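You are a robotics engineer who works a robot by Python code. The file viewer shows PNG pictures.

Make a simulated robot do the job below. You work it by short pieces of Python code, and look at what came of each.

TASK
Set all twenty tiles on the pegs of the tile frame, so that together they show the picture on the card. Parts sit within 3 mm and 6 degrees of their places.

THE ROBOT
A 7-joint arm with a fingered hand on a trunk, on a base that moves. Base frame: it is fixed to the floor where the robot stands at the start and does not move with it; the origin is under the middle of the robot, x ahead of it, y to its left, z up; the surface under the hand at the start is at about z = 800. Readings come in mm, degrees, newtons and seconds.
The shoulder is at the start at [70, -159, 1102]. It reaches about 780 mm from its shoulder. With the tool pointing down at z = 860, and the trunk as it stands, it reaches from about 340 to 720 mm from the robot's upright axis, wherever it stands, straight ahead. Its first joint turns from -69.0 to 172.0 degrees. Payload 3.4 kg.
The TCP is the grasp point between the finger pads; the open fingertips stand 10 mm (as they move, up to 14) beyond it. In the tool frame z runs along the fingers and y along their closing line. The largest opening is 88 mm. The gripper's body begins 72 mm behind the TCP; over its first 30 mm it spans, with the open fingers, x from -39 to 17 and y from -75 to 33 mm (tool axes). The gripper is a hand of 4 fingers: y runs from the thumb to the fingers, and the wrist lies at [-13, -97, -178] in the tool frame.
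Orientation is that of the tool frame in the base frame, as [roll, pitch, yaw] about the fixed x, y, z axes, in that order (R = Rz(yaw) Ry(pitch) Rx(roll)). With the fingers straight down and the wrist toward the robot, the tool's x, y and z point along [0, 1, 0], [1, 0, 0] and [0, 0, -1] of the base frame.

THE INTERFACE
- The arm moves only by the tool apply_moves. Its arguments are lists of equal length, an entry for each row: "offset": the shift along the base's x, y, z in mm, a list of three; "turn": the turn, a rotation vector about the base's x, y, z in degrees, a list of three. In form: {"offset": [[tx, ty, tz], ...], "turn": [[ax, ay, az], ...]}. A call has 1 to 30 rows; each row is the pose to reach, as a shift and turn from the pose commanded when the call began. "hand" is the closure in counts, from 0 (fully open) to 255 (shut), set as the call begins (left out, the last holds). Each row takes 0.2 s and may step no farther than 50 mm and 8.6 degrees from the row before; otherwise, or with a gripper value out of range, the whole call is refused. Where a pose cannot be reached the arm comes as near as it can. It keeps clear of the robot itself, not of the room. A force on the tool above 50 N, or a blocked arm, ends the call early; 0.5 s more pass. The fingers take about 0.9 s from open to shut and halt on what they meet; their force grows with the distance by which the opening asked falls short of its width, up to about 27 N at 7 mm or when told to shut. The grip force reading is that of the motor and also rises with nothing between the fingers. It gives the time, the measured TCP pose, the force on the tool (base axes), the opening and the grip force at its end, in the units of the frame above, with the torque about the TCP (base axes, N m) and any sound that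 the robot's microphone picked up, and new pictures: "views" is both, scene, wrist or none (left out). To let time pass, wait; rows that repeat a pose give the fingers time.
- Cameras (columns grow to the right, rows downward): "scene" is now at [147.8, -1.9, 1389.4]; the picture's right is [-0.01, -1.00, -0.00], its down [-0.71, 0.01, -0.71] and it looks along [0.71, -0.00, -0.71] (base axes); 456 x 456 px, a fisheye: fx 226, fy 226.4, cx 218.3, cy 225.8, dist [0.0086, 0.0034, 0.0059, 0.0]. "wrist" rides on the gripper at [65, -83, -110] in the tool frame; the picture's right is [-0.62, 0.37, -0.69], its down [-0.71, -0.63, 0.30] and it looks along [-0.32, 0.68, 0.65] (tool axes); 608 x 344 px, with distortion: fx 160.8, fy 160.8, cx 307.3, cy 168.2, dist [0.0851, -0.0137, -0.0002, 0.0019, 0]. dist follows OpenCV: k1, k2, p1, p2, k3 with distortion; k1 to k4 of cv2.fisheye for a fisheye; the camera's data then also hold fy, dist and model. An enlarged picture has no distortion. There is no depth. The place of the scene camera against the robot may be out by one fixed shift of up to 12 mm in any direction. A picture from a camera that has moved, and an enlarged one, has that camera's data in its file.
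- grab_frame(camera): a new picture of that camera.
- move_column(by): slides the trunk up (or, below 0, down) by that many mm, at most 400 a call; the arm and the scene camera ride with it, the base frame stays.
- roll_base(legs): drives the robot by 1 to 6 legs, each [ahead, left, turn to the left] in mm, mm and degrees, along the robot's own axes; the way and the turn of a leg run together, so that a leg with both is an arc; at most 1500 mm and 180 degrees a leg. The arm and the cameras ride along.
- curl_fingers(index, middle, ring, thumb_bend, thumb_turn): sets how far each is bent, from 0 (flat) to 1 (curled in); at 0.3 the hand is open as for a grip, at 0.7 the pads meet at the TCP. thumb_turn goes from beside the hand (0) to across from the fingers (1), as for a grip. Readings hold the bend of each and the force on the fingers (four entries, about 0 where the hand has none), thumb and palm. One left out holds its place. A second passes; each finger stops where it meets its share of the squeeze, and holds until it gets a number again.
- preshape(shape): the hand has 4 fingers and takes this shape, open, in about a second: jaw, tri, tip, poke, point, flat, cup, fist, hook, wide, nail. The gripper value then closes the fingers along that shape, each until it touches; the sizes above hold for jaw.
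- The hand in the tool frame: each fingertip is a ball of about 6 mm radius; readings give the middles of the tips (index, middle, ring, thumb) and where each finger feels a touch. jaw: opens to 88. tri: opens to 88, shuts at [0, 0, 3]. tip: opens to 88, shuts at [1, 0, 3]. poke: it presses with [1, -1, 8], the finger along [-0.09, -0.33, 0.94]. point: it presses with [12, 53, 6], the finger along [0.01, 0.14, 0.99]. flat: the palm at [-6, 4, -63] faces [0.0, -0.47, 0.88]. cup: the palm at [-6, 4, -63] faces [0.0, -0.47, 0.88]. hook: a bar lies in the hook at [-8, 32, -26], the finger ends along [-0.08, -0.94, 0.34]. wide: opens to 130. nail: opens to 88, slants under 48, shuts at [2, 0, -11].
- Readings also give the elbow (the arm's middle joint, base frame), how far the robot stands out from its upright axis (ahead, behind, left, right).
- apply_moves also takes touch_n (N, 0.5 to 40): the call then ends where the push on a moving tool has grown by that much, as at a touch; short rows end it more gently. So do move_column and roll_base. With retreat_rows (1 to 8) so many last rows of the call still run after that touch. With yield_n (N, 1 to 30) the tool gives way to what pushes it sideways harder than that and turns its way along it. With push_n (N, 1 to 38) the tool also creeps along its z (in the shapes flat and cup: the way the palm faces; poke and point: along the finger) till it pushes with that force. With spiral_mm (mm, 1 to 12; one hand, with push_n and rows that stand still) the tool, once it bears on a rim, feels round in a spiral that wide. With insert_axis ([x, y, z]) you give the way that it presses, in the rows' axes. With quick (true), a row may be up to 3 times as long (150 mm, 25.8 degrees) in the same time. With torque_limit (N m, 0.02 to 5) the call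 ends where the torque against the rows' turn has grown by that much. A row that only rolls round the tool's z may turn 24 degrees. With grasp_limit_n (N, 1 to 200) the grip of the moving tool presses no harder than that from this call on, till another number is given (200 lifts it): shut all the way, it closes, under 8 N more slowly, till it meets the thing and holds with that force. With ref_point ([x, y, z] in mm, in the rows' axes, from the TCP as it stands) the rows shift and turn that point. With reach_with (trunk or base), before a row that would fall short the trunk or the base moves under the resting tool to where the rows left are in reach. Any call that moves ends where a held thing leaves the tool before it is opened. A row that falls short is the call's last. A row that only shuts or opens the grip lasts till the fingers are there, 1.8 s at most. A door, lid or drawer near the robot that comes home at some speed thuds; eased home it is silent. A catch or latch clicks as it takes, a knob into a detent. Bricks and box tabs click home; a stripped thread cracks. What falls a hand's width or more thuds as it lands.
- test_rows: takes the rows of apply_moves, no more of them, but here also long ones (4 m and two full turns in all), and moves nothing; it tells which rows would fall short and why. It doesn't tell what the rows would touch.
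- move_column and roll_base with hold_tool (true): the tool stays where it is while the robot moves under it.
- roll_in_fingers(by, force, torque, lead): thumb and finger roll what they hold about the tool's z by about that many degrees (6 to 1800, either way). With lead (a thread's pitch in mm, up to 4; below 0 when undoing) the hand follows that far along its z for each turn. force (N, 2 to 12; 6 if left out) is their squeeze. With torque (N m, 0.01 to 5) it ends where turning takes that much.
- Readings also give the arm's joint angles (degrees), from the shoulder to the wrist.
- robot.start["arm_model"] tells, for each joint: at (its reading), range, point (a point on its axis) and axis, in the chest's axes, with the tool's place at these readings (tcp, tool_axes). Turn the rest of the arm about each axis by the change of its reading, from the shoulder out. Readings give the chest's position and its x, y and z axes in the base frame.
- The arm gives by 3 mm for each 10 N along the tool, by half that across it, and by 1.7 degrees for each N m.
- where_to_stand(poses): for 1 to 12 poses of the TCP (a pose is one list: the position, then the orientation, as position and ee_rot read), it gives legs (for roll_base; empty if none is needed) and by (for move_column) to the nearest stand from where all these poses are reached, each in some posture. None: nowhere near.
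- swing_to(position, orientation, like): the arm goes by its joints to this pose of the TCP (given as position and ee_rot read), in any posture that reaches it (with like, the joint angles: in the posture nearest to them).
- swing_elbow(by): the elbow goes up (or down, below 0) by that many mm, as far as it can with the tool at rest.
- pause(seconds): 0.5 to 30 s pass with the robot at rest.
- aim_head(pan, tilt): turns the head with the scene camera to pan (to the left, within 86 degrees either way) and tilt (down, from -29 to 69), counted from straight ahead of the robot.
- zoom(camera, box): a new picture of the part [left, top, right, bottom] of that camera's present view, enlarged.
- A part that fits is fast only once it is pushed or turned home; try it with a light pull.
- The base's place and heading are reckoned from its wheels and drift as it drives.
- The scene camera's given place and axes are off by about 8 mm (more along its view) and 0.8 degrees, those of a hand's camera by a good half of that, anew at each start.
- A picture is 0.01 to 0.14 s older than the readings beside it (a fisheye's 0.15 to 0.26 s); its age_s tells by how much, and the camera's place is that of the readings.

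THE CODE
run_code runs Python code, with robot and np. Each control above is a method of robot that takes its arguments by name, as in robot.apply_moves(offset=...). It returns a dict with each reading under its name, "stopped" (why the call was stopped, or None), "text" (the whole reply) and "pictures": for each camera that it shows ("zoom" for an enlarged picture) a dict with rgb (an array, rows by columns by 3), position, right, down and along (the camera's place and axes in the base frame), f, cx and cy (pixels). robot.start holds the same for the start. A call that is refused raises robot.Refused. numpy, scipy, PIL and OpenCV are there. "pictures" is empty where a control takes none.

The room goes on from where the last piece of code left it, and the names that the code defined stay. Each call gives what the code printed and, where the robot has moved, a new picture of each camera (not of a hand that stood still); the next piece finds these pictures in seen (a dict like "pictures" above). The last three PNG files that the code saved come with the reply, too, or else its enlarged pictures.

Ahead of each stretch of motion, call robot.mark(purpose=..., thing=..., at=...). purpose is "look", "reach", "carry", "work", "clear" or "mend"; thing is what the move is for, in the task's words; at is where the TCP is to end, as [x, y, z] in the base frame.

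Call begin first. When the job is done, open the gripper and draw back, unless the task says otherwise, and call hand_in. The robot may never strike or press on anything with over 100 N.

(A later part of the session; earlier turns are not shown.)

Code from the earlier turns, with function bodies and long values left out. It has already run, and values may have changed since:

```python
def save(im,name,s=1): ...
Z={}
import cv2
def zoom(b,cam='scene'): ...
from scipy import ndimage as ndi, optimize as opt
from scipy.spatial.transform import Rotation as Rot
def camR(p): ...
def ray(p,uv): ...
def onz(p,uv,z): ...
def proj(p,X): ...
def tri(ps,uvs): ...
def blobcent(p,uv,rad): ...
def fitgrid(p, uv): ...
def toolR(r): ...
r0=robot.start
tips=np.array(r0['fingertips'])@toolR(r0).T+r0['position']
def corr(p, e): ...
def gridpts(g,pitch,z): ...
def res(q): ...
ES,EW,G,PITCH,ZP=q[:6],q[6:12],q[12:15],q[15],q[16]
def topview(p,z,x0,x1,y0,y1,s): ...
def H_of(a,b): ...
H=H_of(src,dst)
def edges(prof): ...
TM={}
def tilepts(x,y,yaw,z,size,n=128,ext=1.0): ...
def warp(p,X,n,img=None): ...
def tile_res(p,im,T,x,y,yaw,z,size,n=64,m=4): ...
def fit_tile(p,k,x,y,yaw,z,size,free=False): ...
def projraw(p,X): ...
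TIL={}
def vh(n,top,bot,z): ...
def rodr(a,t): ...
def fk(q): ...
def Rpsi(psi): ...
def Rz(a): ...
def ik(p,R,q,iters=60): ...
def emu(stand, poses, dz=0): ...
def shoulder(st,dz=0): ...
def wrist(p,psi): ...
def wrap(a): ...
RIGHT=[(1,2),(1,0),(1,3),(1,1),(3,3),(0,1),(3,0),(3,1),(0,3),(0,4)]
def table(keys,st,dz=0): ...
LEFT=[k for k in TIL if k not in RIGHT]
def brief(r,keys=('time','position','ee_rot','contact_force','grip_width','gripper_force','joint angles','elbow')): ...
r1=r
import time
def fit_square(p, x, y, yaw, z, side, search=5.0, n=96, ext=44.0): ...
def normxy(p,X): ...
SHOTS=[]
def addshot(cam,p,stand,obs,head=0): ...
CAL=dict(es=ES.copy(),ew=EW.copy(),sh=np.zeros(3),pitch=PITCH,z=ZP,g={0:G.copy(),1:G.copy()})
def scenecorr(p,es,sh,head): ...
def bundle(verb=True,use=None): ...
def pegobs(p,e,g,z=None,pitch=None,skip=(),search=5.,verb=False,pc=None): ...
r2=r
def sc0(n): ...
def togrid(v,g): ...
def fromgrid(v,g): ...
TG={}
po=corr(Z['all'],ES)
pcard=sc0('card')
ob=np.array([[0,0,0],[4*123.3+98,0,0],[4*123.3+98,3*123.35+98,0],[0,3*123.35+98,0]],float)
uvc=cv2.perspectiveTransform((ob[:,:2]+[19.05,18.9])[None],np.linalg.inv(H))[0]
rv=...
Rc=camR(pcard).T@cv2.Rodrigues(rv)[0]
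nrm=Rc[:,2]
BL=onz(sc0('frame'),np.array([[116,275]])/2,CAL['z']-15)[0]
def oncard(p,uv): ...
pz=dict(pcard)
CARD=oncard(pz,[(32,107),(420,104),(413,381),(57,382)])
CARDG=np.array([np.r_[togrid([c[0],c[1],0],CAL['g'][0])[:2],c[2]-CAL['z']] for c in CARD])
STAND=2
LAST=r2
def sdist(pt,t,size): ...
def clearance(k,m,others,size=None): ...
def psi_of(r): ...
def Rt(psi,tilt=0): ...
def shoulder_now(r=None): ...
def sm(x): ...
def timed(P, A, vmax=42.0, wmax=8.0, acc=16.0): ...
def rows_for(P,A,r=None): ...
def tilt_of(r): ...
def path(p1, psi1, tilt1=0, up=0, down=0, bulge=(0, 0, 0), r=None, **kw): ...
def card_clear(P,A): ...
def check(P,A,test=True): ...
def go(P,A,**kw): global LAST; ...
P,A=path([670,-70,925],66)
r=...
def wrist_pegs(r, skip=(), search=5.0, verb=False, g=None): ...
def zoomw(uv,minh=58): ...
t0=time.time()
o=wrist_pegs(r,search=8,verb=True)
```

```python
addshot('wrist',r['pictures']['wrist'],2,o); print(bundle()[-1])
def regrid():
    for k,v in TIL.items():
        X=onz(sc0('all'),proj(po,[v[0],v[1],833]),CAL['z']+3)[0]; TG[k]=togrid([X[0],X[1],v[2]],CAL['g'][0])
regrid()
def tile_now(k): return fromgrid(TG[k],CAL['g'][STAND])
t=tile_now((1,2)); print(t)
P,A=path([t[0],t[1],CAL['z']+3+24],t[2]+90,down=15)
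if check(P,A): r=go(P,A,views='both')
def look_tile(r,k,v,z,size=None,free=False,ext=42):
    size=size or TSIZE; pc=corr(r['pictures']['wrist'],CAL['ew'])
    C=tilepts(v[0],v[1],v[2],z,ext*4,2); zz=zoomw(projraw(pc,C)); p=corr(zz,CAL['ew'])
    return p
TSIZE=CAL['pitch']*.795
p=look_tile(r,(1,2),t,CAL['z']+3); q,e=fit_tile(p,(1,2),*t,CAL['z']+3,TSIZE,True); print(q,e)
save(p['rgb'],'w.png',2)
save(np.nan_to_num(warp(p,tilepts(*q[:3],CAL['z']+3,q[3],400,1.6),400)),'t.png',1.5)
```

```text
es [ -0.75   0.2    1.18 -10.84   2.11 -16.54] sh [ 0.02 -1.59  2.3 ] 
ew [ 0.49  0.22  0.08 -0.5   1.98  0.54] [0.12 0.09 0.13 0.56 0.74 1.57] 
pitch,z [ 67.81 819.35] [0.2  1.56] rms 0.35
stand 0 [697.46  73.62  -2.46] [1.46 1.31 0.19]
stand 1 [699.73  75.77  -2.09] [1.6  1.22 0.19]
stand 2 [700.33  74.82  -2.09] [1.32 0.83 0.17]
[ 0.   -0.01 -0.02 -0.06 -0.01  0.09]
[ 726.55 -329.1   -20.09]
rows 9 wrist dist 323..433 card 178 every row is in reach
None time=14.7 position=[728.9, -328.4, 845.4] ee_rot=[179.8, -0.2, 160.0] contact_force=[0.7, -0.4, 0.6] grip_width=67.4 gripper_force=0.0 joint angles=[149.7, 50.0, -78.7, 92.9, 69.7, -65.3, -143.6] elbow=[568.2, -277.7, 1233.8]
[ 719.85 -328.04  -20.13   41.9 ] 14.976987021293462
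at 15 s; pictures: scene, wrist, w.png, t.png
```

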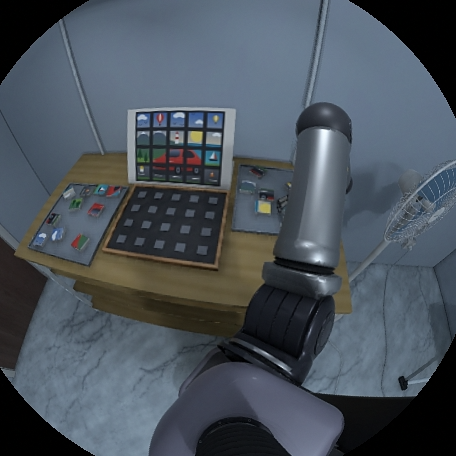

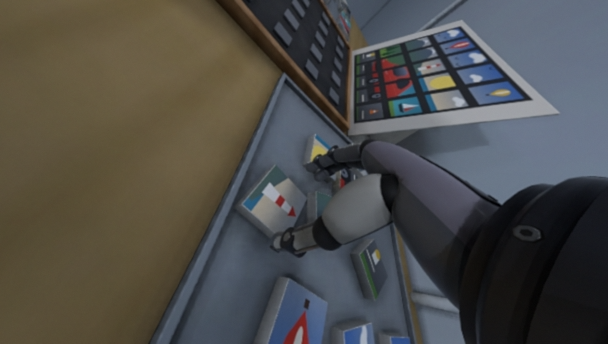

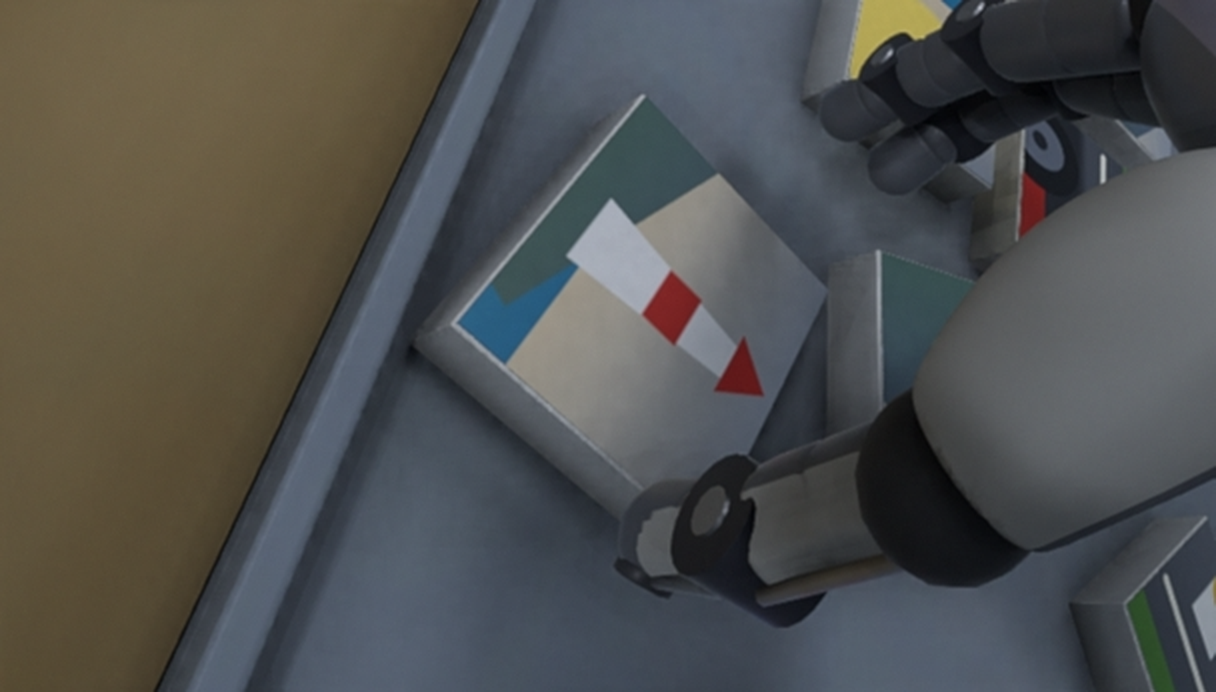

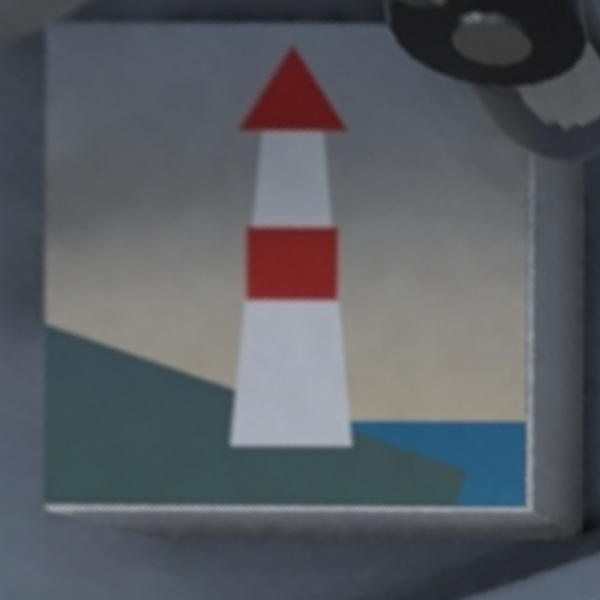

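```python
def ngrad(W,sig):
    L=np.log(np.nan_to_num(W,nan=60)+12).astype(np.float32); L=cv2.GaussianBlur(L,(0,0),sig)
    gy,gx=np.gradient(L,axis=(0,1)); m=np.sqrt((gx**2+gy**2).sum(2))[...,None]
    k=1/(m+.035/sig); return gx*k,gy*k
def coarse_tile(p,k,v,z,size,rng=8,yaws=np.arange(-6,6.1,1.5)):
    s=.4; n=int(round(size/s)); s=size/n; m=int(rng/s); N=n+2*m+8; im=p['rgb'].astype(np.float32)
    T=cv2.resize(TM[k],(n,n),interpolation=cv2.INTER_LINEAR); tx,ty=ngrad(T,1.2)
    msk=np.zeros((n,n,1),np.float32); msk[5:-5,5:-5]=1; tx=tx*msk; ty=ty*msk
    mg=np.sqrt((tx**2+ty**2).sum(2))[...,None]; tx=(tx*(mg>.4)).astype(np.float32); ty=(ty*(mg>.4)).astype(np.float32)
    ox=np.zeros((n,n),np.float32); ox[:,:1]=1; ox[:,-1:]=1; best=None
    for dy in yaws:
        W=warp(p,tilepts(v[0],v[1],v[2]+dy,z,N*s,N),N,im); gx,gy=ngrad(W,1.2); gx=gx.astype(np.float32); gy=gy.astype(np.float32)
        sc=.35*(cv2.matchTemplate(gx,tx,cv2.TM_CCORR)+cv2.matchTemplate(gy,ty,cv2.TM_CCORR))
        ax=np.linalg.norm(gx,axis=2); ay=np.linalg.norm(gy,axis=2)
        sc+=cv2.matchTemplate(np.maximum(ax-ay,0),ox,cv2.TM_CCORR)+cv2.matchTemplate(np.maximum(ay-ax,0),ox.T.copy(),cv2.TM_CCORR)
        i,j=np.unravel_index(sc.argmax(),sc.shape)
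        if best is None or sc.max()>best[0]:
            d=Rz(v[2]+dy)@[-(i-m-4)*s,-(j-m-4)*s,0]; best=(sc.max(),np.array([v[0]+d[0],v[1]+d[1],v[2]+dy]))
    return best[1],best[0]
def edge_pts(p,c,R,size,rng=1.6,ns=40):
    # c: centre of the top face, R: its axes; returns pixels on the 4 edges
    im=np.log(p['rgb'].astype(np.float32)+12); out=[]; d=np.arange(-rng-.6,rng+.61,.1)
    for sd,(nx,ny) in enumerate([(1,0),(0,1),(-1,0),(0,-1)]):
        n_=R@[nx,ny,0]; t_=R@[-ny,nx,0]
        for u in np.linspace(-.45,.45,ns)*size:
            X=c+n_*(size/2+d[:,None,None])+t_*(u+np.linspace(-.6,.6,5)[None,:,None]); uv=proj(p,X.reshape(-1,3))
            pr=np.stack([ndi.map_coordinates(im[...,k],[uv[:,1],uv[:,0]],order=1,cval=np.nan) for k in range(3)],-1).reshape(len(d),5,3).mean(1)
            if not np.isfinite(pr).all(): continue
            g=np.linalg.norm(ndi.gaussian_filter1d(pr,1.3,axis=0,order=1),axis=1)*10; g2=g[6:-6]
            if g2.max()<.15: continue
            pk=[i for i in range(6,len(d)-6) if g[i]>=g[i-1] and g[i]>g[i+1] and g[i]>.45*g2.max()]
            if not pk: continue
            i=pk[0]; e=d[i]+.05*(g[i-1]-g[i+1])/(g[i-1]-2*g[i]+g[i+1])
            out.append((sd,proj(p,c+n_*(size/2+e)+t_*u)[0]))
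    return np.array([o[0] for o in out]),np.array([o[1] for o in out])
NRM=np.array([(1,0),(0,1),(-1,0),(0,-1)],float)
def fine_tile(p,v,z,size,sz=1e-3,ssize=1e-3,stilt=1e-3,verb=True):
    x=np.array([v[0],v[1],v[2],z,size,0,0.]); x00=x.copy()
    def Rof(x): return Rot.from_rotvec(np.radians([x[5],x[6],0])).as_matrix()@Rz(x[2])
    for rng in (1.6,.8):
        sd,uv=edge_pts(p,np.array([x[0],x[1],x[3]]),Rof(x),x[4],rng); D=ray(p,uv); o=p['position']
        def res(x):
            R=Rof(x); c=np.array([x[0],x[1],x[3]]); X=o+D*(((c-o)@R[:,2])/(D@R[:,2]))[:,None]; Lc=(X-c)@R
            return np.r_[((Lc[:,:2]*NRM[sd]).sum(1)-x[4]/2)/.12]
        pri=lambda x:(x[3:]-x00[3:])/[sz,ssize,stilt,stilt]
        def tot(x):
            e=res(x); return np.r_[np.sign(e)*np.sqrt(np.log1p(e**2))*.5,pri(x)]
        x=opt.least_squares(tot,x,x_scale=[1,1,1,min(1,sz),min(1,ssize),min(1,stilt),min(1,stilt)]).x
    e=res(x); inl=[int(((np.abs(e)<2)&(sd==s)).sum()) for s in range(4)]
    if verb: print('tile xy yaw z size tilt',x,'inliers',inl,'rms',np.sqrt(np.mean(e[np.abs(e)<2]**2)).round(2))
    return x,inl
v,sc_=coarse_tile(p,(1,2),t,CAL['z']+3,TSIZE); print(v,sc_)
x,_=fine_tile(p,v,CAL['z']+3,TSIZE,ssize=3); x2,_=fine_tile(p,v,CAL['z']+3,TSIZE,ssize=3,stilt=3)
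# thickness from the near corner
def vh2(p,top,bot,z):
    X=onz(p,np.array(top)/2-.25,z)[0]; rr=opt.least_squares(lambda h:(proj(p,X-[0,0,h[0]])[0]*2+.5-bot),[10.]); return rr.x,rr.fun
print(vh2(p,(454,323),(415,347),CAL['z']+3), vh2(p,(878,251),(830,266),CAL['z']+3))
for k in [(0,1),(3,0),(1,3)]:
    t_=tile_now(k); p_=look_tile(r,k,t_,CAL['z']+3); v,_=coarse_tile(p_,k,t_,CAL['z']+3,TSIZE); print(k,t_); fine_tile(p_,v,CAL['z']+3,TSIZE,ssize=3)
tp=np.array(r['fingertips'])@toolR(r).T+r['position']; print(tp)
im=cv2.resize(p['rgb'],None,fx=2,fy=2,interpolation=cv2.INTER_CUBIC)
for X in tp[[0,1,3]]:
    u=proj(p,X)[0]*2+.5; rad=2*p['f']*6/((X-p['position'])@camR(p)[2]); cv2.circle(im,(int(u[0]),int(u[1])),int(rad),(255,0,0),1)
cv2.polylines(im,[(proj(p,tilepts(*x[:4],x[4]*2,2)[[0,1,3,2]])*2+.5).astype(np.int32)],True,(0,255,0),1)
save(im,'w.png')
```

```text
[ 724.3  -328.28  -20.09] 988.05615
tile xy yaw z size tilt [ 724.17 -327.99  -20.35  822.35   53.91    0.     -0.  ] inliers [32, 40, 40, 13] rms 0.48
tile xy yaw z size tilt [ 724.15 -328.04  -20.31  822.35   53.91    0.15   -0.04] inliers [32, 40, 40, 11] rms 0.5
(array([14.74]), array([-2.92, -7.35])) (array([14.98]), array([-0.09, -0.3 ]))
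(0, 1) [ 771.37 -421.39 -104.88]
tile xy yaw z size tilt [ 769.96 -421.35 -105.31  822.35   53.97   -0.      0.  ] inliers [0, 19, 38, 28] rms 0.31
(3, 0) [ 903.38 -359.22   33.51]
tile xy yaw z size tilt [ 904.05 -359.3    32.99  822.35   53.86   -0.      0.  ] inliers [33, 40, 38, 40] rms 0.68
(1, 3) [ 785.84 -239.1   -91.14]
tile xy yaw z size tilt [ 783.27 -235.14  -92.82  822.35   52.27   -0.     -0.  ] inliers [11, 3, 31, 28] rms 0.68
[[ 735.76 -287.89  842.77]
 [ 750.09 -293.54  842.51]
 [ 746.75 -341.24  891.21]
 [ 715.42 -366.58  842.66]]
at 15 s; pictures: w.png
```

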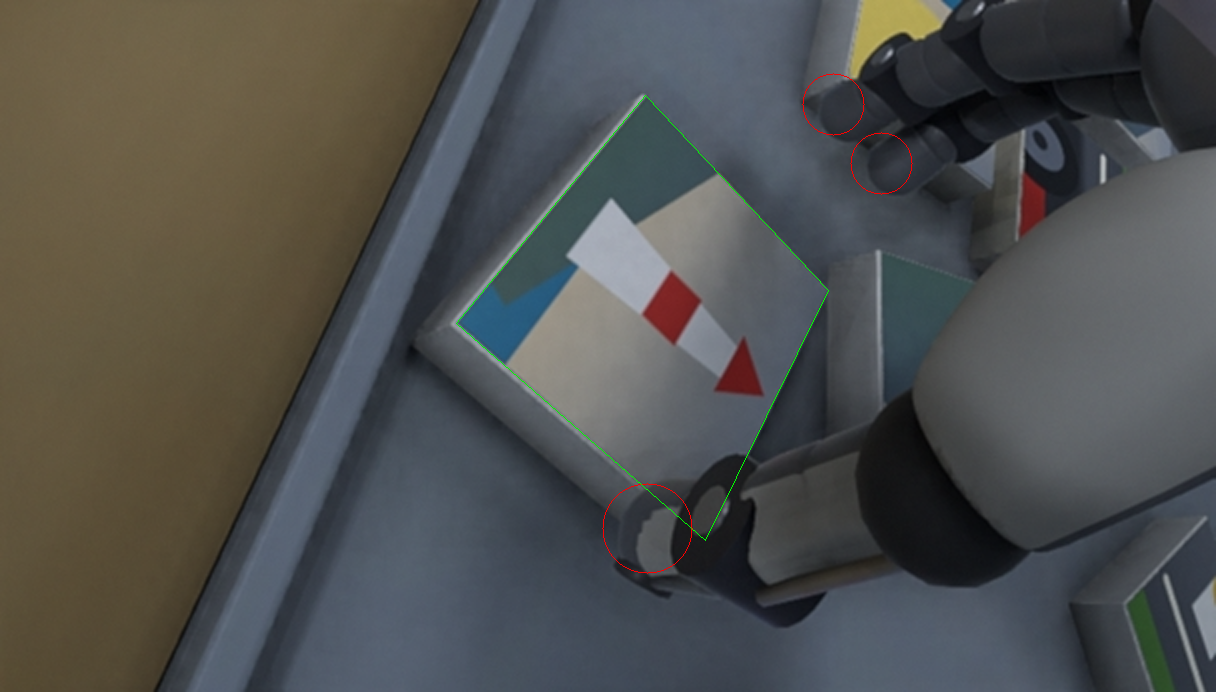

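```python
def tipimg(p,tp,s=3):
    im=cv2.resize((255*(p['rgb']/255.)**.6).astype(np.uint8),None,fx=s,fy=s,interpolation=cv2.INTER_CUBIC)
    for X in tp:
        d=X-p['position']; a=np.cross(d,[0,0,1]); a/=np.linalg.norm(a); b=np.cross(d,a); b/=np.linalg.norm(b); th=np.linspace(0,6.3,40)[:,None]
        cv2.polylines(im,[((proj(p,X+6*(a*np.cos(th)+b*np.sin(th)))+.5)*s-.5).round().astype(np.int32)],True,(255,0,0),1)
    return im
a=tipimg(corr(Z['wh'],CAL['ew']),tips)[100:1000,500:1250]
Z['wt']=zoom([240,130,380,280],'wrist'); b=tipimg(corr(Z['wt'],CAL['ew']),tp)[100:1000,500:1250]
save(np.hstack([a,b]),'tips.png'); print(r['text'])
```

```text
time: 14.7
position: [728.9, -328.4, 845.4]
ee_rot: [179.8, -0.2, 160.0]
contact_force: [0.7, -0.4, 0.6]
wrist_torque: [0.02, 0.01, 0.02]
grip_width: 67.4
gripper_force: 0.0
shape: tri
bend: [0.39, 0.39, 0.95, 0.4, 0.98]
finger forces: [0.0, 0.0, 0.0, 0.0, 0.1, 0.1]
fingertips: [[7.4, 40.4, 2.8], [-8.0, 40.0, 3.0], [-21.0, -5.8, -45.9], [-0.4, -40.5, 2.6]]
joint angles: [149.7, 50.0, -78.7, 92.9, 69.7, -65.3, -143.6]
elbow: [568.2, -277.7, 1233.8]
joints allow a turn about the tool's z of: [270.0, -110.0]
trunk travel left (down, up): [-725.0, 115.0]
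robot x, y, heading: [151.5, -207.1, 59.4]
stands out: [260.0, 254.0, 250.0, 642.0]
chest position: [154.2, -210.6, 1101.3]
chest axes: [[0.509, 0.8608, 0.0001], [-0.8608, 0.509, 0.0021], [0.0018, -0.0012, 1.0]]
head pan, tilt: [-52.0, 51.9]
stops so far: 1
at 15 s; pictures: tips.png
```

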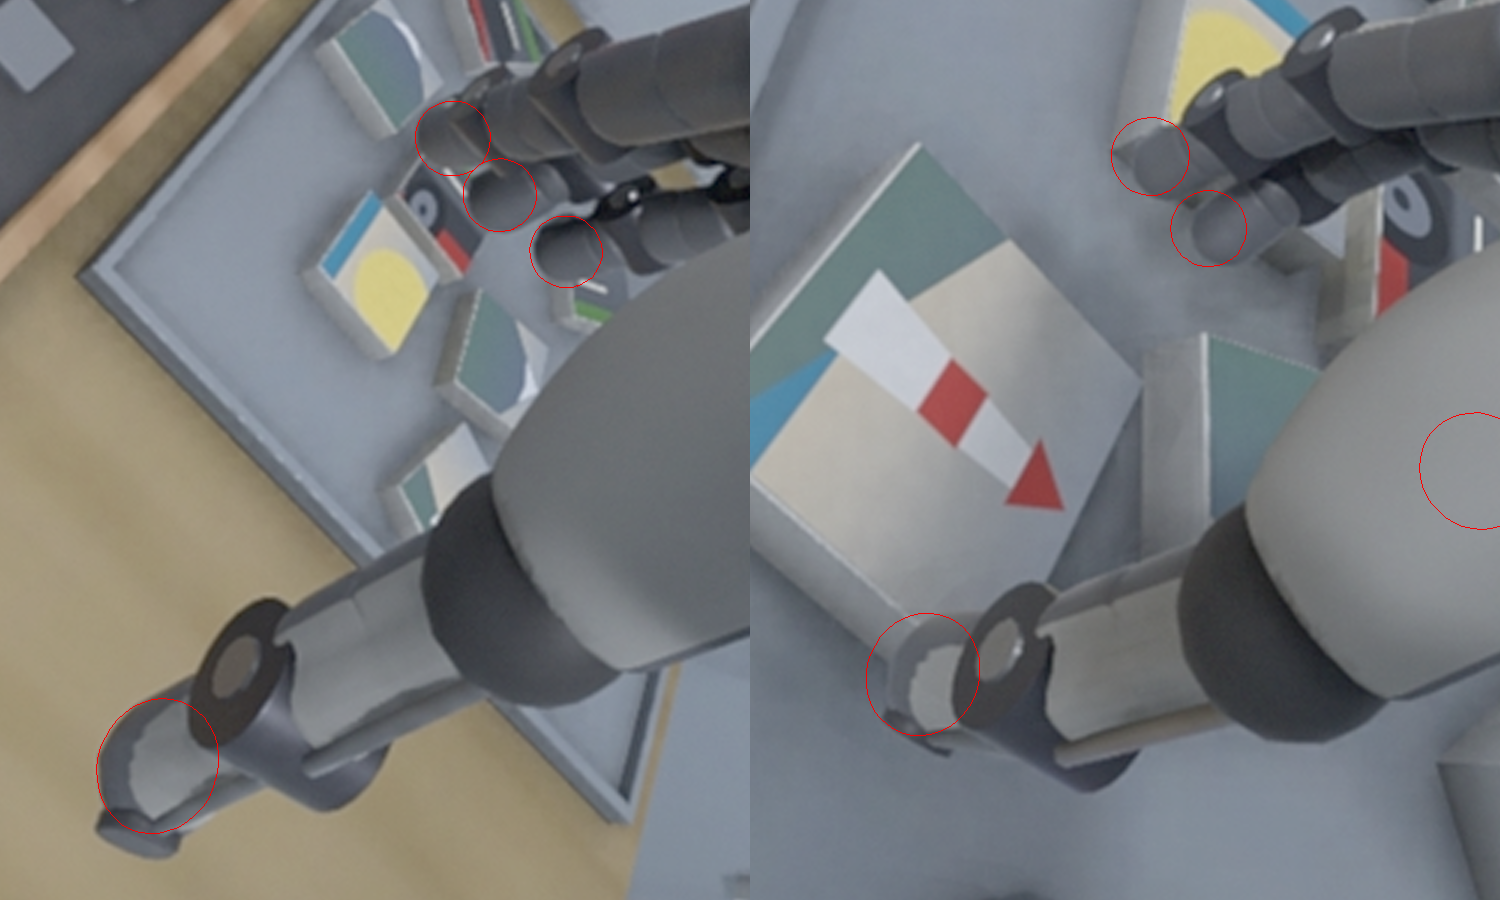

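```python
def ontoolx(p,r,uv,x):
    R=toolR(r); o=R.T@(p['position']-r['position']); d=ray(p,uv)@R; return o+d*((x-o[0])/d[:,0])[:,None]
cv=lambda u,v,off=0:((u-off+500+.5)/3-.5,(v+100+.5)/3-.5)
pl=corr(Z['wh'],CAL['ew']); pr=corr(Z['wt'],CAL['ew'])
print('jaw thumb IP',ontoolx(pl,r0,[cv(235,665)],7),'nail',ontoolx(pl,r0,[cv(138,835)],0),'ball',ontoolx(pl,r0,[cv(158,765)],0),'MCP',ontoolx(pl,r0,[cv(530,590)],0))
print('jaw index DIP',ontoolx(pl,r0,[cv(485,85)],11),'PIP',ontoolx(pl,r0,[cv(575,58)],11),'ball',ontoolx(pl,r0,[cv(452,138)],4.5))
print('tri thumb IP',ontoolx(pr,r,[cv(1003,650,750)],6.5),'nail',ontoolx(pr,r,[cv(915,730,750)],-.4),'ball',ontoolx(pr,r,[cv(945,675,750)],-.4),'MCP',ontoolx(pr,r,[cv(1280,625,750)],0))
print('tri index DIP',ontoolx(pr,r,[cv(1213,97,750)],13.5),'PIP',ontoolx(pr,r,[cv(1323,40,750)],13.5),'ball',ontoolx(pr,r,[cv(1168,160,750)],7.4),'mid ball',ontoolx(pr,r,[cv(1226,228,750)],-8))
Z['wt1']=zoom([300,135,365,190],'wrist'); Z['wt2']=zoom([255,215,335,270],'wrist')
save(np.vstack([(255*(Z[n]['rgb']/255.)**.6) for n in ('wt1','wt2')]),'tips.png',1.6)
```

```text
jaw thumb IP [[  7.   -44.33 -14.48]] nail [[  0.   -57.1   -1.21]] ball [[  0.   -50.39   1.47]] MCP [[  0.   -33.76 -41.1 ]]
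jaw index DIP [[ 11.    47.47 -10.76]] PIP [[ 11.    42.23 -29.39]] ball [[ 4.5  49.17  2.22]]
tri thumb IP [[  6.5  -43.19 -20.75]] nail [[ -0.4  -46.84  -1.54]] ball [[ -0.4  -40.87  -1.77]] MCP [[  0.   -37.92 -46.36]]
tri index DIP [[ 13.5   36.11 -17.32]] PIP [[ 13.5   37.37 -36.02]] ball [[ 7.4  36.39 -3.11]] mid ball [[-8.   38.1  -1.58]]
at 15 s; pictures: tips.png
```

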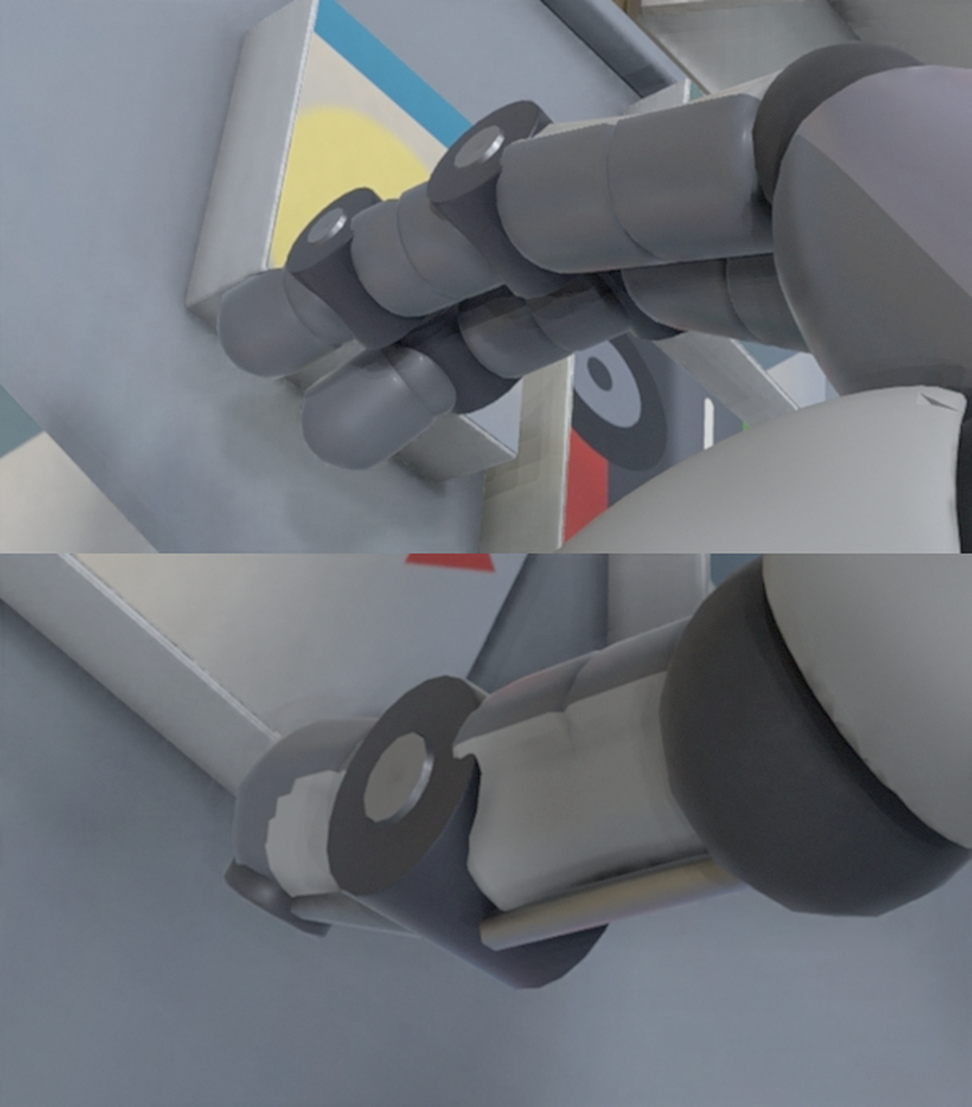

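```python
def fkworld(rr):
    t,R,_,_=fk(rr['joint angles']); Rc=np.array(rr['chest axes']).T; return np.array(rr['chest position'])+Rc@t,Rc@R
for rr,pw in [(r0,r0['pictures']['wrist']),(r1,Z['w5']),(r2,Z['w6']),(r,r['pictures']['wrist']),(r,Z['wt'])]:
    R=toolR(rr); t,_=fkworld(rr); print(R.T@(pw['position']-rr['position']),'fk tcp in tool',R.T@(t-rr['position']),rr['grip_width'],rr['shape'])
s=SHOTS[-1]['p']; print(Rt(66).T@(s['position']-np.array([668.5,-72,926.9])))
t,_,_,_=fk([167.3, 23.9, -43.2, 123.3, 69.5, -23.3, -119.2]); print(Rt(66).T@(np.array(r['chest position'])+np.array(r['chest axes']).T@t-np.array([668.5,-72,926.9])))
tp6=np.array(r2['fingertips'])@toolR(r2).T+r2['position']
save(tipimg(corr(Z['w6'],CAL['ew']),tp6,2),'tips.png')
```

```text
[  66.44  -82.58 -109.9 ] fk tcp in tool [ 0.06 -0.3  -0.07] 87.5 jaw
[  63.63  -80.73 -110.39] fk tcp in tool [ 0.34  1.03 -0.36] 87.5 jaw
[  62.58  -82.63 -109.7 ] fk tcp in tool [-0.19 -0.81 -0.46] 86.5 tri
[  63.98  -81.61 -111.36] fk tcp in tool [ 0.01 -0.81 -0.11] 67.4 tri
[  63.98  -81.61 -111.36] fk tcp in tool [ 0.01 -0.81 -0.11] 67.4 tri
[  63.94  -81.34 -110.3 ]
[-1.02 -0.86  0.39]
at 15 s; pictures: tips.png
```

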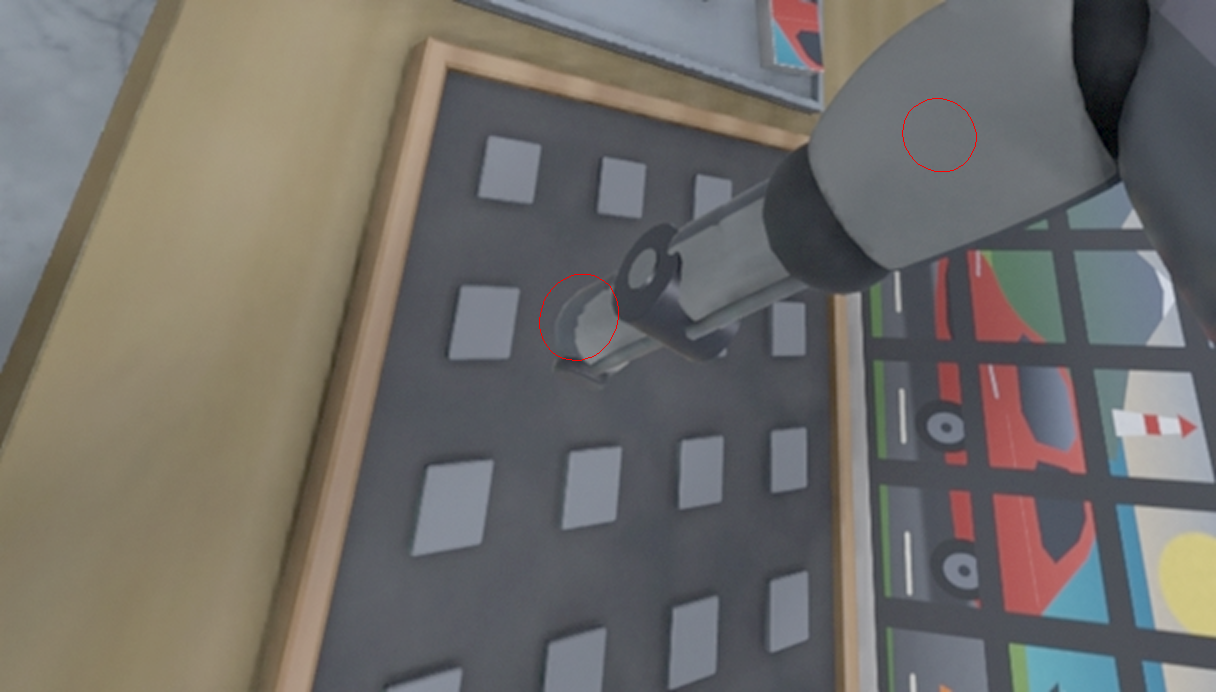

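```python
C0=np.array([64.6,-82.5,-110.2])
pairs=[(r0,r0['pictures']['wrist']),(r1,Z['w5']),(r2,Z['w6']),(r,r['pictures']['wrist'])]
Rs=Rot.from_matrix([camR(pw)@toolR(rr) for rr,pw in pairs]); RC0=Rs.mean().as_matrix(); print(RC0,(Rs*Rs.mean().inv()).as_rotvec(degrees=True))
def toolpose(pw):
    R=camR(pw).T@RC0; return np.array(pw['position'])-R@C0,R
def tipsw(pw,rr):
    t,R=toolpose(pw); return np.array(rr['fingertips'])@R.T+t
TIPOBS=[('wrist',Z['wh'],tipsw(Z['wh'],r0),np.array([cv(450,138),cv(499,196),cv(565,251),cv(163,762)]),1.5),
        ('wrist',Z['wt1'],tipsw(Z['wt1'],r)[[0,1]],np.array([(270,323),(357,414)])/1.6,5.),
        ('wrist',Z['wt2'],tipsw(Z['wt2'],r)[[3]],np.array([(330,265)])/1.6,7.)]
print(bundle()); regrid()
for c_,p_,X,uv,sg in TIPOBS: print((proj(corr(p_,CAL['ew']),X)-uv).ravel()/sg)
TSIZE=54.*CAL['pitch']/68
p=look_tile(r,(1,2),t if len(t)==3 and abs(t[2])<200 else tile_now((1,2)),CAL['z']+3) if False else look_tile(r,(1,2),tile_now((1,2)),CAL['z']+3)
x,_=fine_tile(p,x[:3],CAL['z']+3,TSIZE,sz=5); print(toolpose(r['pictures']['wrist'])[0],TSIZE)
```

```text
[[-0.62  0.37 -0.69]
 [-0.71 -0.63  0.3 ]
 [-0.32  0.68  0.65]] [[ 0.07 -0.03 -0.03]
 [-0.03 -0.    0.01]
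 [-0.08  0.09  0.05]
 [ 0.04 -0.06 -0.03]]
es [ -0.75   0.25   1.24 -10.96   2.24 -16.77] sh [-0.46  0.7   2.41] 
ew [ 0.44  0.25  0.14 -2.02  0.74 -0.57] [0.12 0.09 0.12 0.35 0.49 0.93] 
pitch,z [ 67.85 819.26] [0.2  1.21] rms 0.36
stand 0 [697.2   75.52  -2.53] [1.26 1.08 0.18]
stand 1 [697.69  76.03  -2.16] [1.35 1.12 0.18]
stand 2 [698.35  75.16  -2.17] [0.99 0.68 0.16]
[[-0.05  0.01  0.01  0.09  0.22 -0.6 ]
 [ 0.03  0.03  0.02  0.26 -0.24 -0.06]
 [-0.   -0.03 -0.   -0.45 -0.13  0.43]
 [-0.02 -0.03  0.01 -0.18  0.17 -0.05]
 [ 0.01  0.03  0.05 -0.06  0.05 -0.12]
 [ 0.02  0.02 -0.02  0.05  0.09  0.07]
 [ 0.   -0.02 -0.02 -0.14 -0.02  0.07]]
[ 0.69  0.21  0.14 -0.15  0.16  0.17 -0.48  0.01]
[ 0.12 -0.53 -0.56  0.77]
[ 0.01 -0.4 ]
tile xy yaw z size tilt [ 721.94 -329.47  -20.39  824.35   53.88   -0.     -0.  ] inliers [13, 40, 0, 22] rms 0.62
[ 729.92 -327.85  846.63] 53.87926054729401
at 15 s; pictures: 109_zoom.png
```

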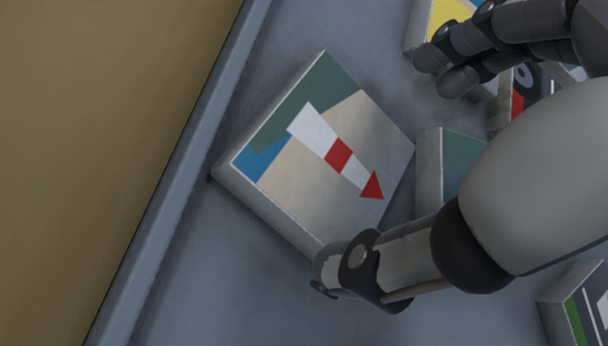

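```python
def fixpose(r):
    if 'wrist' not in r['pictures']: r['pictures']['wrist']=robot.grab_frame(camera='wrist')['pictures']['wrist']
    if 'raw' not in r:
        r['raw']=(r['position'],r['ee_rot']); t,R=toolpose(r['pictures']['wrist']); r['position']=t; r['ee_rot']=Rot.from_matrix(R).as_euler('xyz',degrees=True)
    return r
def brief(r):
    print(r['stopped'],'t',r['time'],'pos',np.round(r['position'],1),'psi %.1f tilt %.1f'%(psi_of(r),tilt_of(r)),'F',r['contact_force'],'w',r['grip_width'],r['gripper_force'],'q',np.round(r['joint angles']).astype(int),'elbow z',r['elbow'][2])
def act(**kw):
    global LAST
    kw.setdefault('views','wrist'); LAST=fixpose(robot.apply_moves(**kw)); brief(LAST); return LAST
def go(P,A,**kw):
    off,turn=rows_for(P,A); return act(offset=off,turn=turn,**kw)
LAST=fixpose(r)
def overlay(p,x):
    im=cv2.resize((255*(p['rgb']/255.)**.8).astype(np.uint8),None,fx=1.5,fy=1.5,interpolation=cv2.INTER_CUBIC)
    R=Rot.from_rotvec(np.radians([x[5],x[6],0])).as_matrix()@Rz(x[2]); C=np.array([[1,1,0],[1,-1,0],[-1,-1,0],[-1,1,0]])*x[4]/2@R.T+[x[0],x[1],x[3]]
    for u in (proj(p,C)+.5)*1.5-.5: cv2.circle(im,(int(round(u[0])),int(round(u[1]))),3,(0,255,0),1)
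    return im
def measure(k,v,z,rng=8,yaws=np.arange(-6,6.1,1.5),r=None,**kw):
    r=r or LAST; p=look_tile(r,k,v,z); v,s=coarse_tile(p,k,v,z,TSIZE,rng,yaws); x,inl=fine_tile(p,v,z,TSIZE,**kw)
    save(overlay(p,x),'m.png'); return x,inl,p
ZT=CAL['z']+3
x,inl,p=measure((1,2),tile_now((1,2)),ZT,sz=5)
for k in [(0,1),(3,0)]: measure(k,tile_now(k),ZT,sz=5); print(tile_now(k))
```

```text
tile xy yaw z size tilt [ 721.98 -327.87  -20.44  822.48   53.88    0.     -0.  ] inliers [32, 40, 40, 14] rms 0.47
tile xy yaw z size tilt [ 767.53 -421.2  -105.39  822.57   53.88   -0.      0.  ] inliers [0, 19, 38, 28] rms 0.36
[ 768.6  -421.39 -104.88]
tile xy yaw z size tilt [ 901.89 -359.39   32.9   822.4    53.88   -0.      0.  ] inliers [30, 40, 38, 40] rms 0.68
[ 900.74 -359.37   33.51]
at 15 s; pictures: m.png
```

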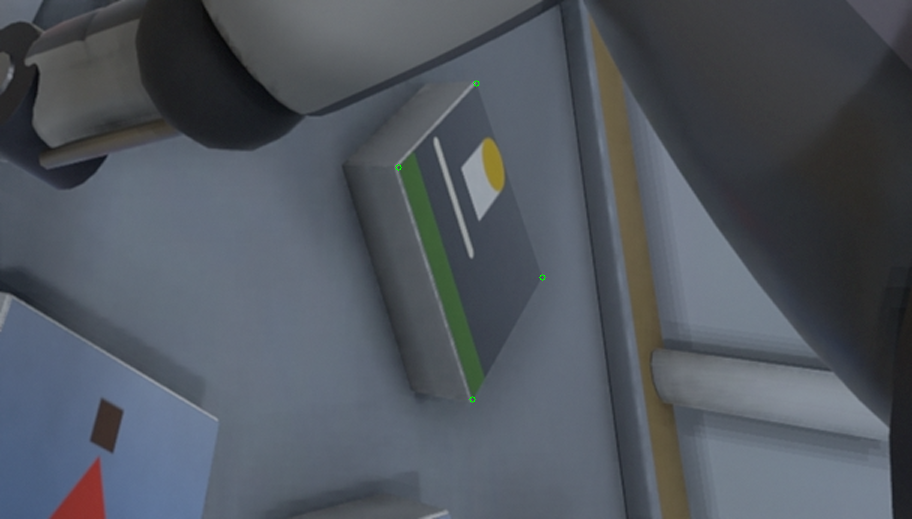

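```python
ZT=822.5; DEPTH=1.5
def descend(x,psi,tilt=0,z=None,shift=(0,0)):
    r=LAST; p0=np.array(r['position']); p1=np.array([x[0],x[1],(ZT-DEPTH) if z is None else z])+Rpsi(psi)@[shift[0],shift[1],0]
    h=np.array([.55,.95,1,1])[:,None]; v=np.array([.15,.5,.85,1])
    P=p0+(p1-p0)*h; P[:,2]=p0[2]+(p1[2]-p0[2])*v
    a0=np.array([psi_of(r),tilt_of(r)]); A=a0+np.array([wrap(psi-a0[0]),tilt-a0[1]])*h
    return P,A
def inhand(x,r=None):
    r=r or LAST; R=toolR(r); return R.T@(np.array([x[0],x[1],x[3]])-r['position']),wrap(x[2]-psi_of(r))
P,A=descend(x,x[2]+90); r=go(P,A)
r=act(offset=[[0,0,0]],turn=[[0,0,0]],hand=255,grasp_limit_n=8); print(r['fingertips'],r['finger forces'])
xg,inl,p=measure((1,2),x[:3],ZT,sz=5,stilt=3); print(inhand(xg))
```

```text
None t 16.0 pos [ 719.6 -327.2  818.1] psi 69.5 tilt 0.1 F [1.3, -0.3, -0.4] w 67.4 0.1 q [ 150   53  -77   94   71  -62 -147] elbow z 1227.5
None t 17.6 pos [ 719.5 -327.2  818. ] psi 69.5 tilt 0.1 F [-0.4, -0.9, 0.1] w 49.5 8.1 q [ 150   53  -77   94   71  -62 -147] elbow z 1227.5
[[7.2, 30.7, 4.1], [-7.1, 31.5, 2.6], [-21.2, -5.2, -49.9], [-0.2, -31.0, 2.3]] [3.9, 3.7, 0.0, 0.1, 7.7, 0.0]
tile xy yaw z size tilt [ 720.24 -327.07  -19.84  819.73   53.88    1.53   -0.05] inliers [11, 32, 40, 19] rms 0.54
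(array([-0.63,  0.36, -1.78]), np.float64(-89.3610232604037))
at 18 s; pictures: scene, wrist, m.png
```

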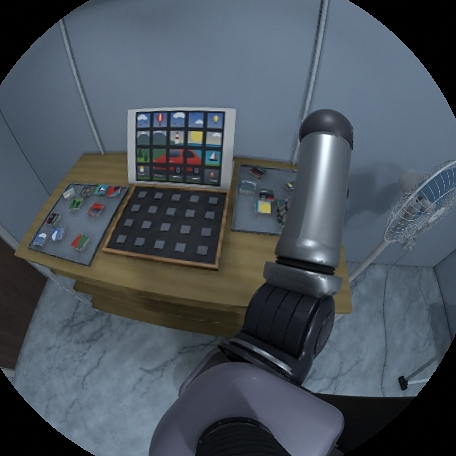

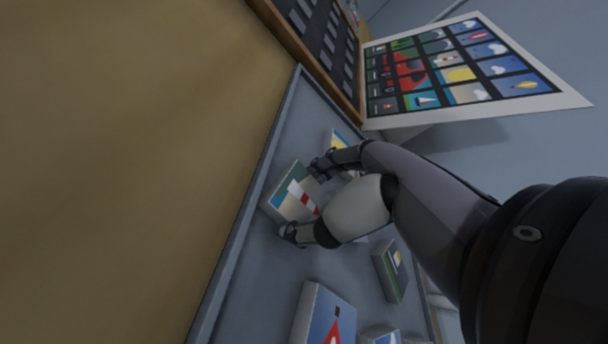

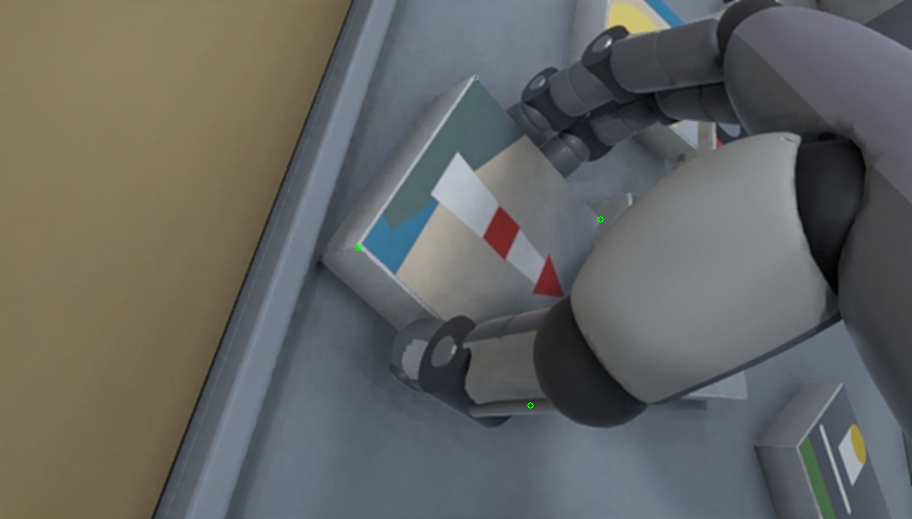

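```python
print(r['raw'],r['position'],r['chest position'],r['chest axes'],r['trunk travel left (down, up)'])
for k in [(0,1),(3,0)]: measure(k,tile_now(k),ZT,sz=5)
xg,inl,p=measure((1,2),x[:3],ZT,sz=5); print(inhand(xg))
xg,inl,p=measure((1,2),x[:3],ZT-2.5,sz=5); print(inhand(xg))
g2=robot.grab_frame(camera='wrist'); print(toolpose(g2['pictures']['wrist'])[0],g2.keys())
```

```text
([720.4, -328.7, 820.4], [-179.7, 0.0, 159.7]) [ 719.52 -327.2   817.95] [154.2, -210.0, 1103.0] [[0.509, 0.8608, 0.0002], [-0.8608, 0.509, 0.0021], [0.0017, -0.0013, 1.0]] [-725.0, 115.0]
tile xy yaw z size tilt [ 765.97 -420.72 -105.41  819.95   53.88   -0.      0.  ] inliers [0, 15, 34, 23] rms 0.43
tile xy yaw z size tilt [ 899.99 -358.85   32.85  819.84   53.88   -0.      0.  ] inliers [27, 40, 38, 40] rms 0.7
tile xy yaw z size tilt [ 719.04 -328.28  -20.36  821.88   53.88    0.     -0.  ] inliers [3, 34, 40, 19] rms 0.55
(array([ 0.07, -1.2 , -3.93]), np.float64(-89.8779646203395))
tile xy yaw z size tilt [ 720.43 -326.6   -20.31  819.84   53.88    0.      0.  ] inliers [11, 32, 40, 11] rms 0.64
(array([-0.65,  0.87, -1.89]), np.float64(-89.83673209666917))
[ 719.52 -327.2   817.95] dict_keys(['stopped', 'text', 'taken', 'pictures'])
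at 18 s; pictures: m.png
```

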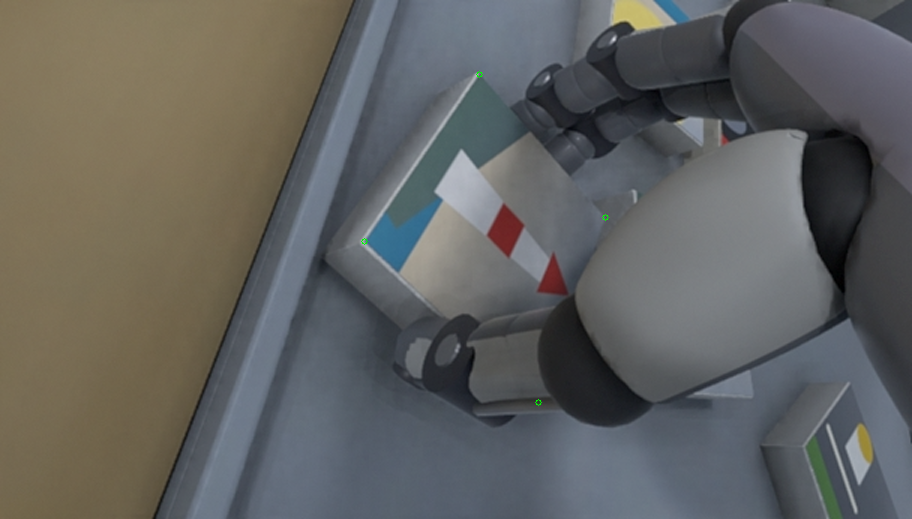

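```python
LOG=[]
def setcam(pw,t):
    R=camR(pw).T@RC0; pw['position']=t+R@C0; return pw
def fixpose(r,pred=None,gain=.3):
    if 'wrist' not in r['pictures']: r['pictures']['wrist']=robot.grab_frame(camera='wrist')['pictures']['wrist']
    pw=r['pictures']['wrist']; t,R=toolpose(pw); raw=np.array(r['position'],float); m=(t+raw)/2
    r['raw']=raw; r['camt']=t
    if pred is not None and np.linalg.norm(m-pred)<4.5: est=pred+gain*(m-pred); r['dev']=m-pred
    else: est=m; r['dev']=None if pred is None else m-pred
    r['position']=est; Rm=Rot.from_matrix([R,toolR(r)]).mean(); r['ee_rot']=Rm.as_euler('xyz',degrees=True); setcam(pw,est)
    LOG.append((r['time'],pred,raw,t)); return r
def act(**kw):
    global LAST
    kw.setdefault('views','wrist'); pred=np.array(LAST['position'])+kw['offset'][-1]
    r=robot.apply_moves(**kw)
    if r['stopped'] or 'push_n' in kw or 'yield_n' in kw: pred=None
    LAST=fixpose(r,pred); brief(LAST)
    if LAST['dev'] is not None and np.linalg.norm(LAST['dev'])>3: print('  dev',LAST['dev'])
    return LAST
def zoom(b,cam='scene'):
    p=robot.zoom(camera=cam,box=[int(x) for x in b])['pictures']['zoom']
    if cam=='wrist': p['position']=LAST['pictures']['wrist']['position'].copy()
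    return p
HOLD=dict(k=(1,2),p=np.array([-.65,.7,-1.85]),yaw=-89.85)
est=np.array([721.1,-327.8,820.0]); LAST['position']=est; setcam(LAST['pictures']['wrist'],est); ZT=821.9
THICK=14.6
def peg_now(k): return gridpts(CAL['g'][STAND],CAL['pitch'],CAL['z'])[k[0]*5+k[1]]
def place_pose(gap,peg=None,gy=None,tilt=0):
    peg=peg_now(HOLD['k']) if peg is None else peg; gy=CAL['g'][STAND][2] if gy is None else gy
    psi=wrap(gy-HOLD['yaw']); return peg+[0,0,THICK+gap]-Rt(psi,tilt)@HOLD['p'],psi
robot.mark(purpose='carry',thing='the lighthouse tile',at=place_pose(-5)[0].round(0).tolist())
p1,psi=place_pose(9); print(p1,psi)
P,A=path(p1,psi,up=45,down=22); print(np.c_[P,A])
if check(P,A): r=go(P,A,views='both')
```

```text
[731.57  73.21 841.01] 87.6825967410515
[[ 721.1  -327.8   834.99   69.52    0.07]
 [ 721.52 -311.62  856.29   70.26    0.07]
 [ 722.53 -273.01  863.21   72.      0.06]
 [ 723.56 -233.72  864.53   73.78    0.06]
 [ 724.58 -194.4   864.34   75.56    0.05]
 [ 725.61 -155.08  864.14   77.34    0.04]
 [ 726.63 -115.75  863.95   79.13    0.04]
 [ 727.66  -76.43  863.75   80.91    0.03]
 [ 728.69  -37.11  863.56   82.69    0.02]
 [ 729.71    2.21  863.14   84.47    0.01]
 [ 730.74   41.46  860.92   86.25    0.01]
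 [ 731.5    70.66  854.9    87.57    0.  ]
 [ 731.57   73.21  841.01   87.68    0.  ]]
rows 13 wrist dist 396..471 card 135 every row is in reach
None t 21.1 pos [731.5  74.  840.6] psi 87.6 tilt 0.2 F [0.3, 0.4, -0.7] w 49.4 8.4 q [ 122   20  -27   82   75  -45 -116] elbow z 1221.7
at 21 s; pictures: scene, wrist
```

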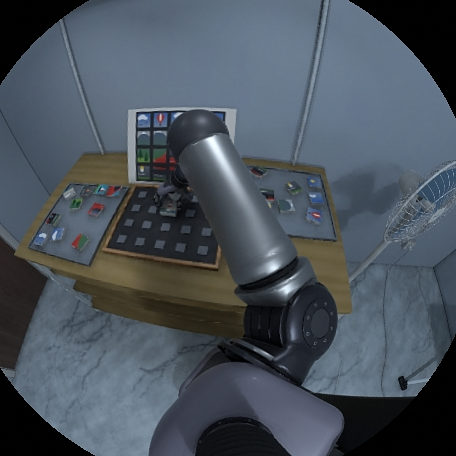

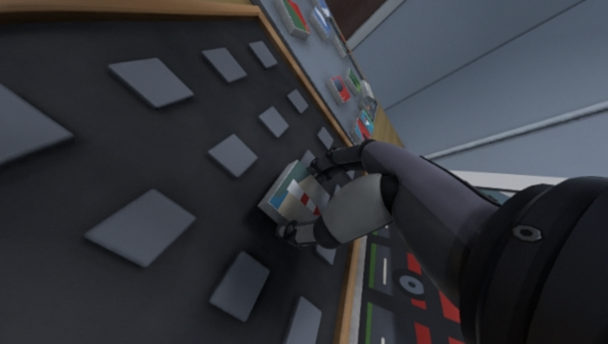

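```python
import inspect
def pegobs(p,e,g,z=None,pitch=None,skip=(),search=5.,verb=False,pc=None):
    z=z or CAL['z']; pitch=pitch or CAL['pitch']; pc=pc or corr(p,e); P=gridpts(g,pitch,z); out={}
    for n,X in enumerate(P):
        if divmod(n,5) in skip: continue
        if ((X-pc['position'])@camR(pc)[2])<30: continue
        f=fit_square(pc,X[0],X[1],g[2],z,29.4,search)
        if f is None: continue
        good=f['rr']<.4 and abs(f['sa']-f['sb'])<1.1 and 28<f['sa']<31 and f['con']>1. and np.hypot(f['x']-X[0],f['y']-X[1])<search+3
        if verb: print(divmod(n,5),good,np.array([f['x']-X[0],f['y']-X[1],f['yaw'],f['sa'],f['sb'],f['con'],f['rr']]))
        if good: out[n]=normxy(pc,[f['x'],f['y'],z])[0]
    return out
o=wrist_pegs(r,skip=[(1,2)],verb=True)
def held_pred(r=None):
    r=r or LAST; X=np.array(r['position'])+toolR(r)@HOLD['p']; return np.array([X[0],X[1],psi_of(r)+HOLD['yaw']]),X[2]
v,z=held_pred(); print(v,z)
xh,inl,p=measure((1,2),v,z,rng=4,yaws=[-2,-1,0,1,2],sz=2,stilt=2); print(inhand(xh))
xh,inl,p=measure((1,2),v,z,rng=4,yaws=[-2,-1,0,1,2]); print(inhand(xh))
Z['rt']=zoom([245,162,345,245]); save(Z['rt']['rgb'],'rt.png',2)
```

```text
(0, 1) False [ -0.7   12.02  50.34  26.64  49.44   0.18 147.79]
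(0, 2) False [-1.39 -1.12 16.7  27.21 31.42  0.23 16.53]
(1, 0) False [ 0.18 -2.28 -1.69 29.26 30.36  8.6   0.73]
(1, 3) True [-0.12 -2.11 -2.09 29.73 29.6   9.38  0.14]
(2, 0) True [ 0.31 -1.84 -1.93 29.32 29.28  8.98  0.06]
(2, 1) False [ 0.17 -2.2  -2.05 29.27 29.5  11.43  0.41]
(2, 2) True [ 0.   -2.2  -2.02 29.1  29.22 14.61  0.08]
(2, 3) True [-0.02 -2.07 -2.2  29.12 29.22 13.13  0.05]
(3, 0) False [ 0.56 -2.48 -1.23 29.39 30.43  8.02  0.54]
(3, 1) True [ 0.54 -2.08 -1.86 29.48 29.34  9.42  0.23]
(3, 2) True [ 0.34 -2.13 -2.03 29.31 29.22 13.64  0.04]
[732.15  74.62  -2.27] 842.4234287172185
tile xy yaw z size tilt [732.51  74.75  -2.57 842.27  53.88   0.49  -0.83] inliers [13, 32, 40, 11] rms 0.63
(array([-1.01,  0.85, -1.7 ]), np.float64(-90.14766865133242))
tile xy yaw z size tilt [732.33  74.8   -2.49 842.42  53.88   0.    -0.  ] inliers [3, 20, 40, 14] rms 0.88
(array([-0.82,  0.88, -1.85]), np.float64(-90.07302004369393))
at 21 s; pictures: m.png, rt.png
```

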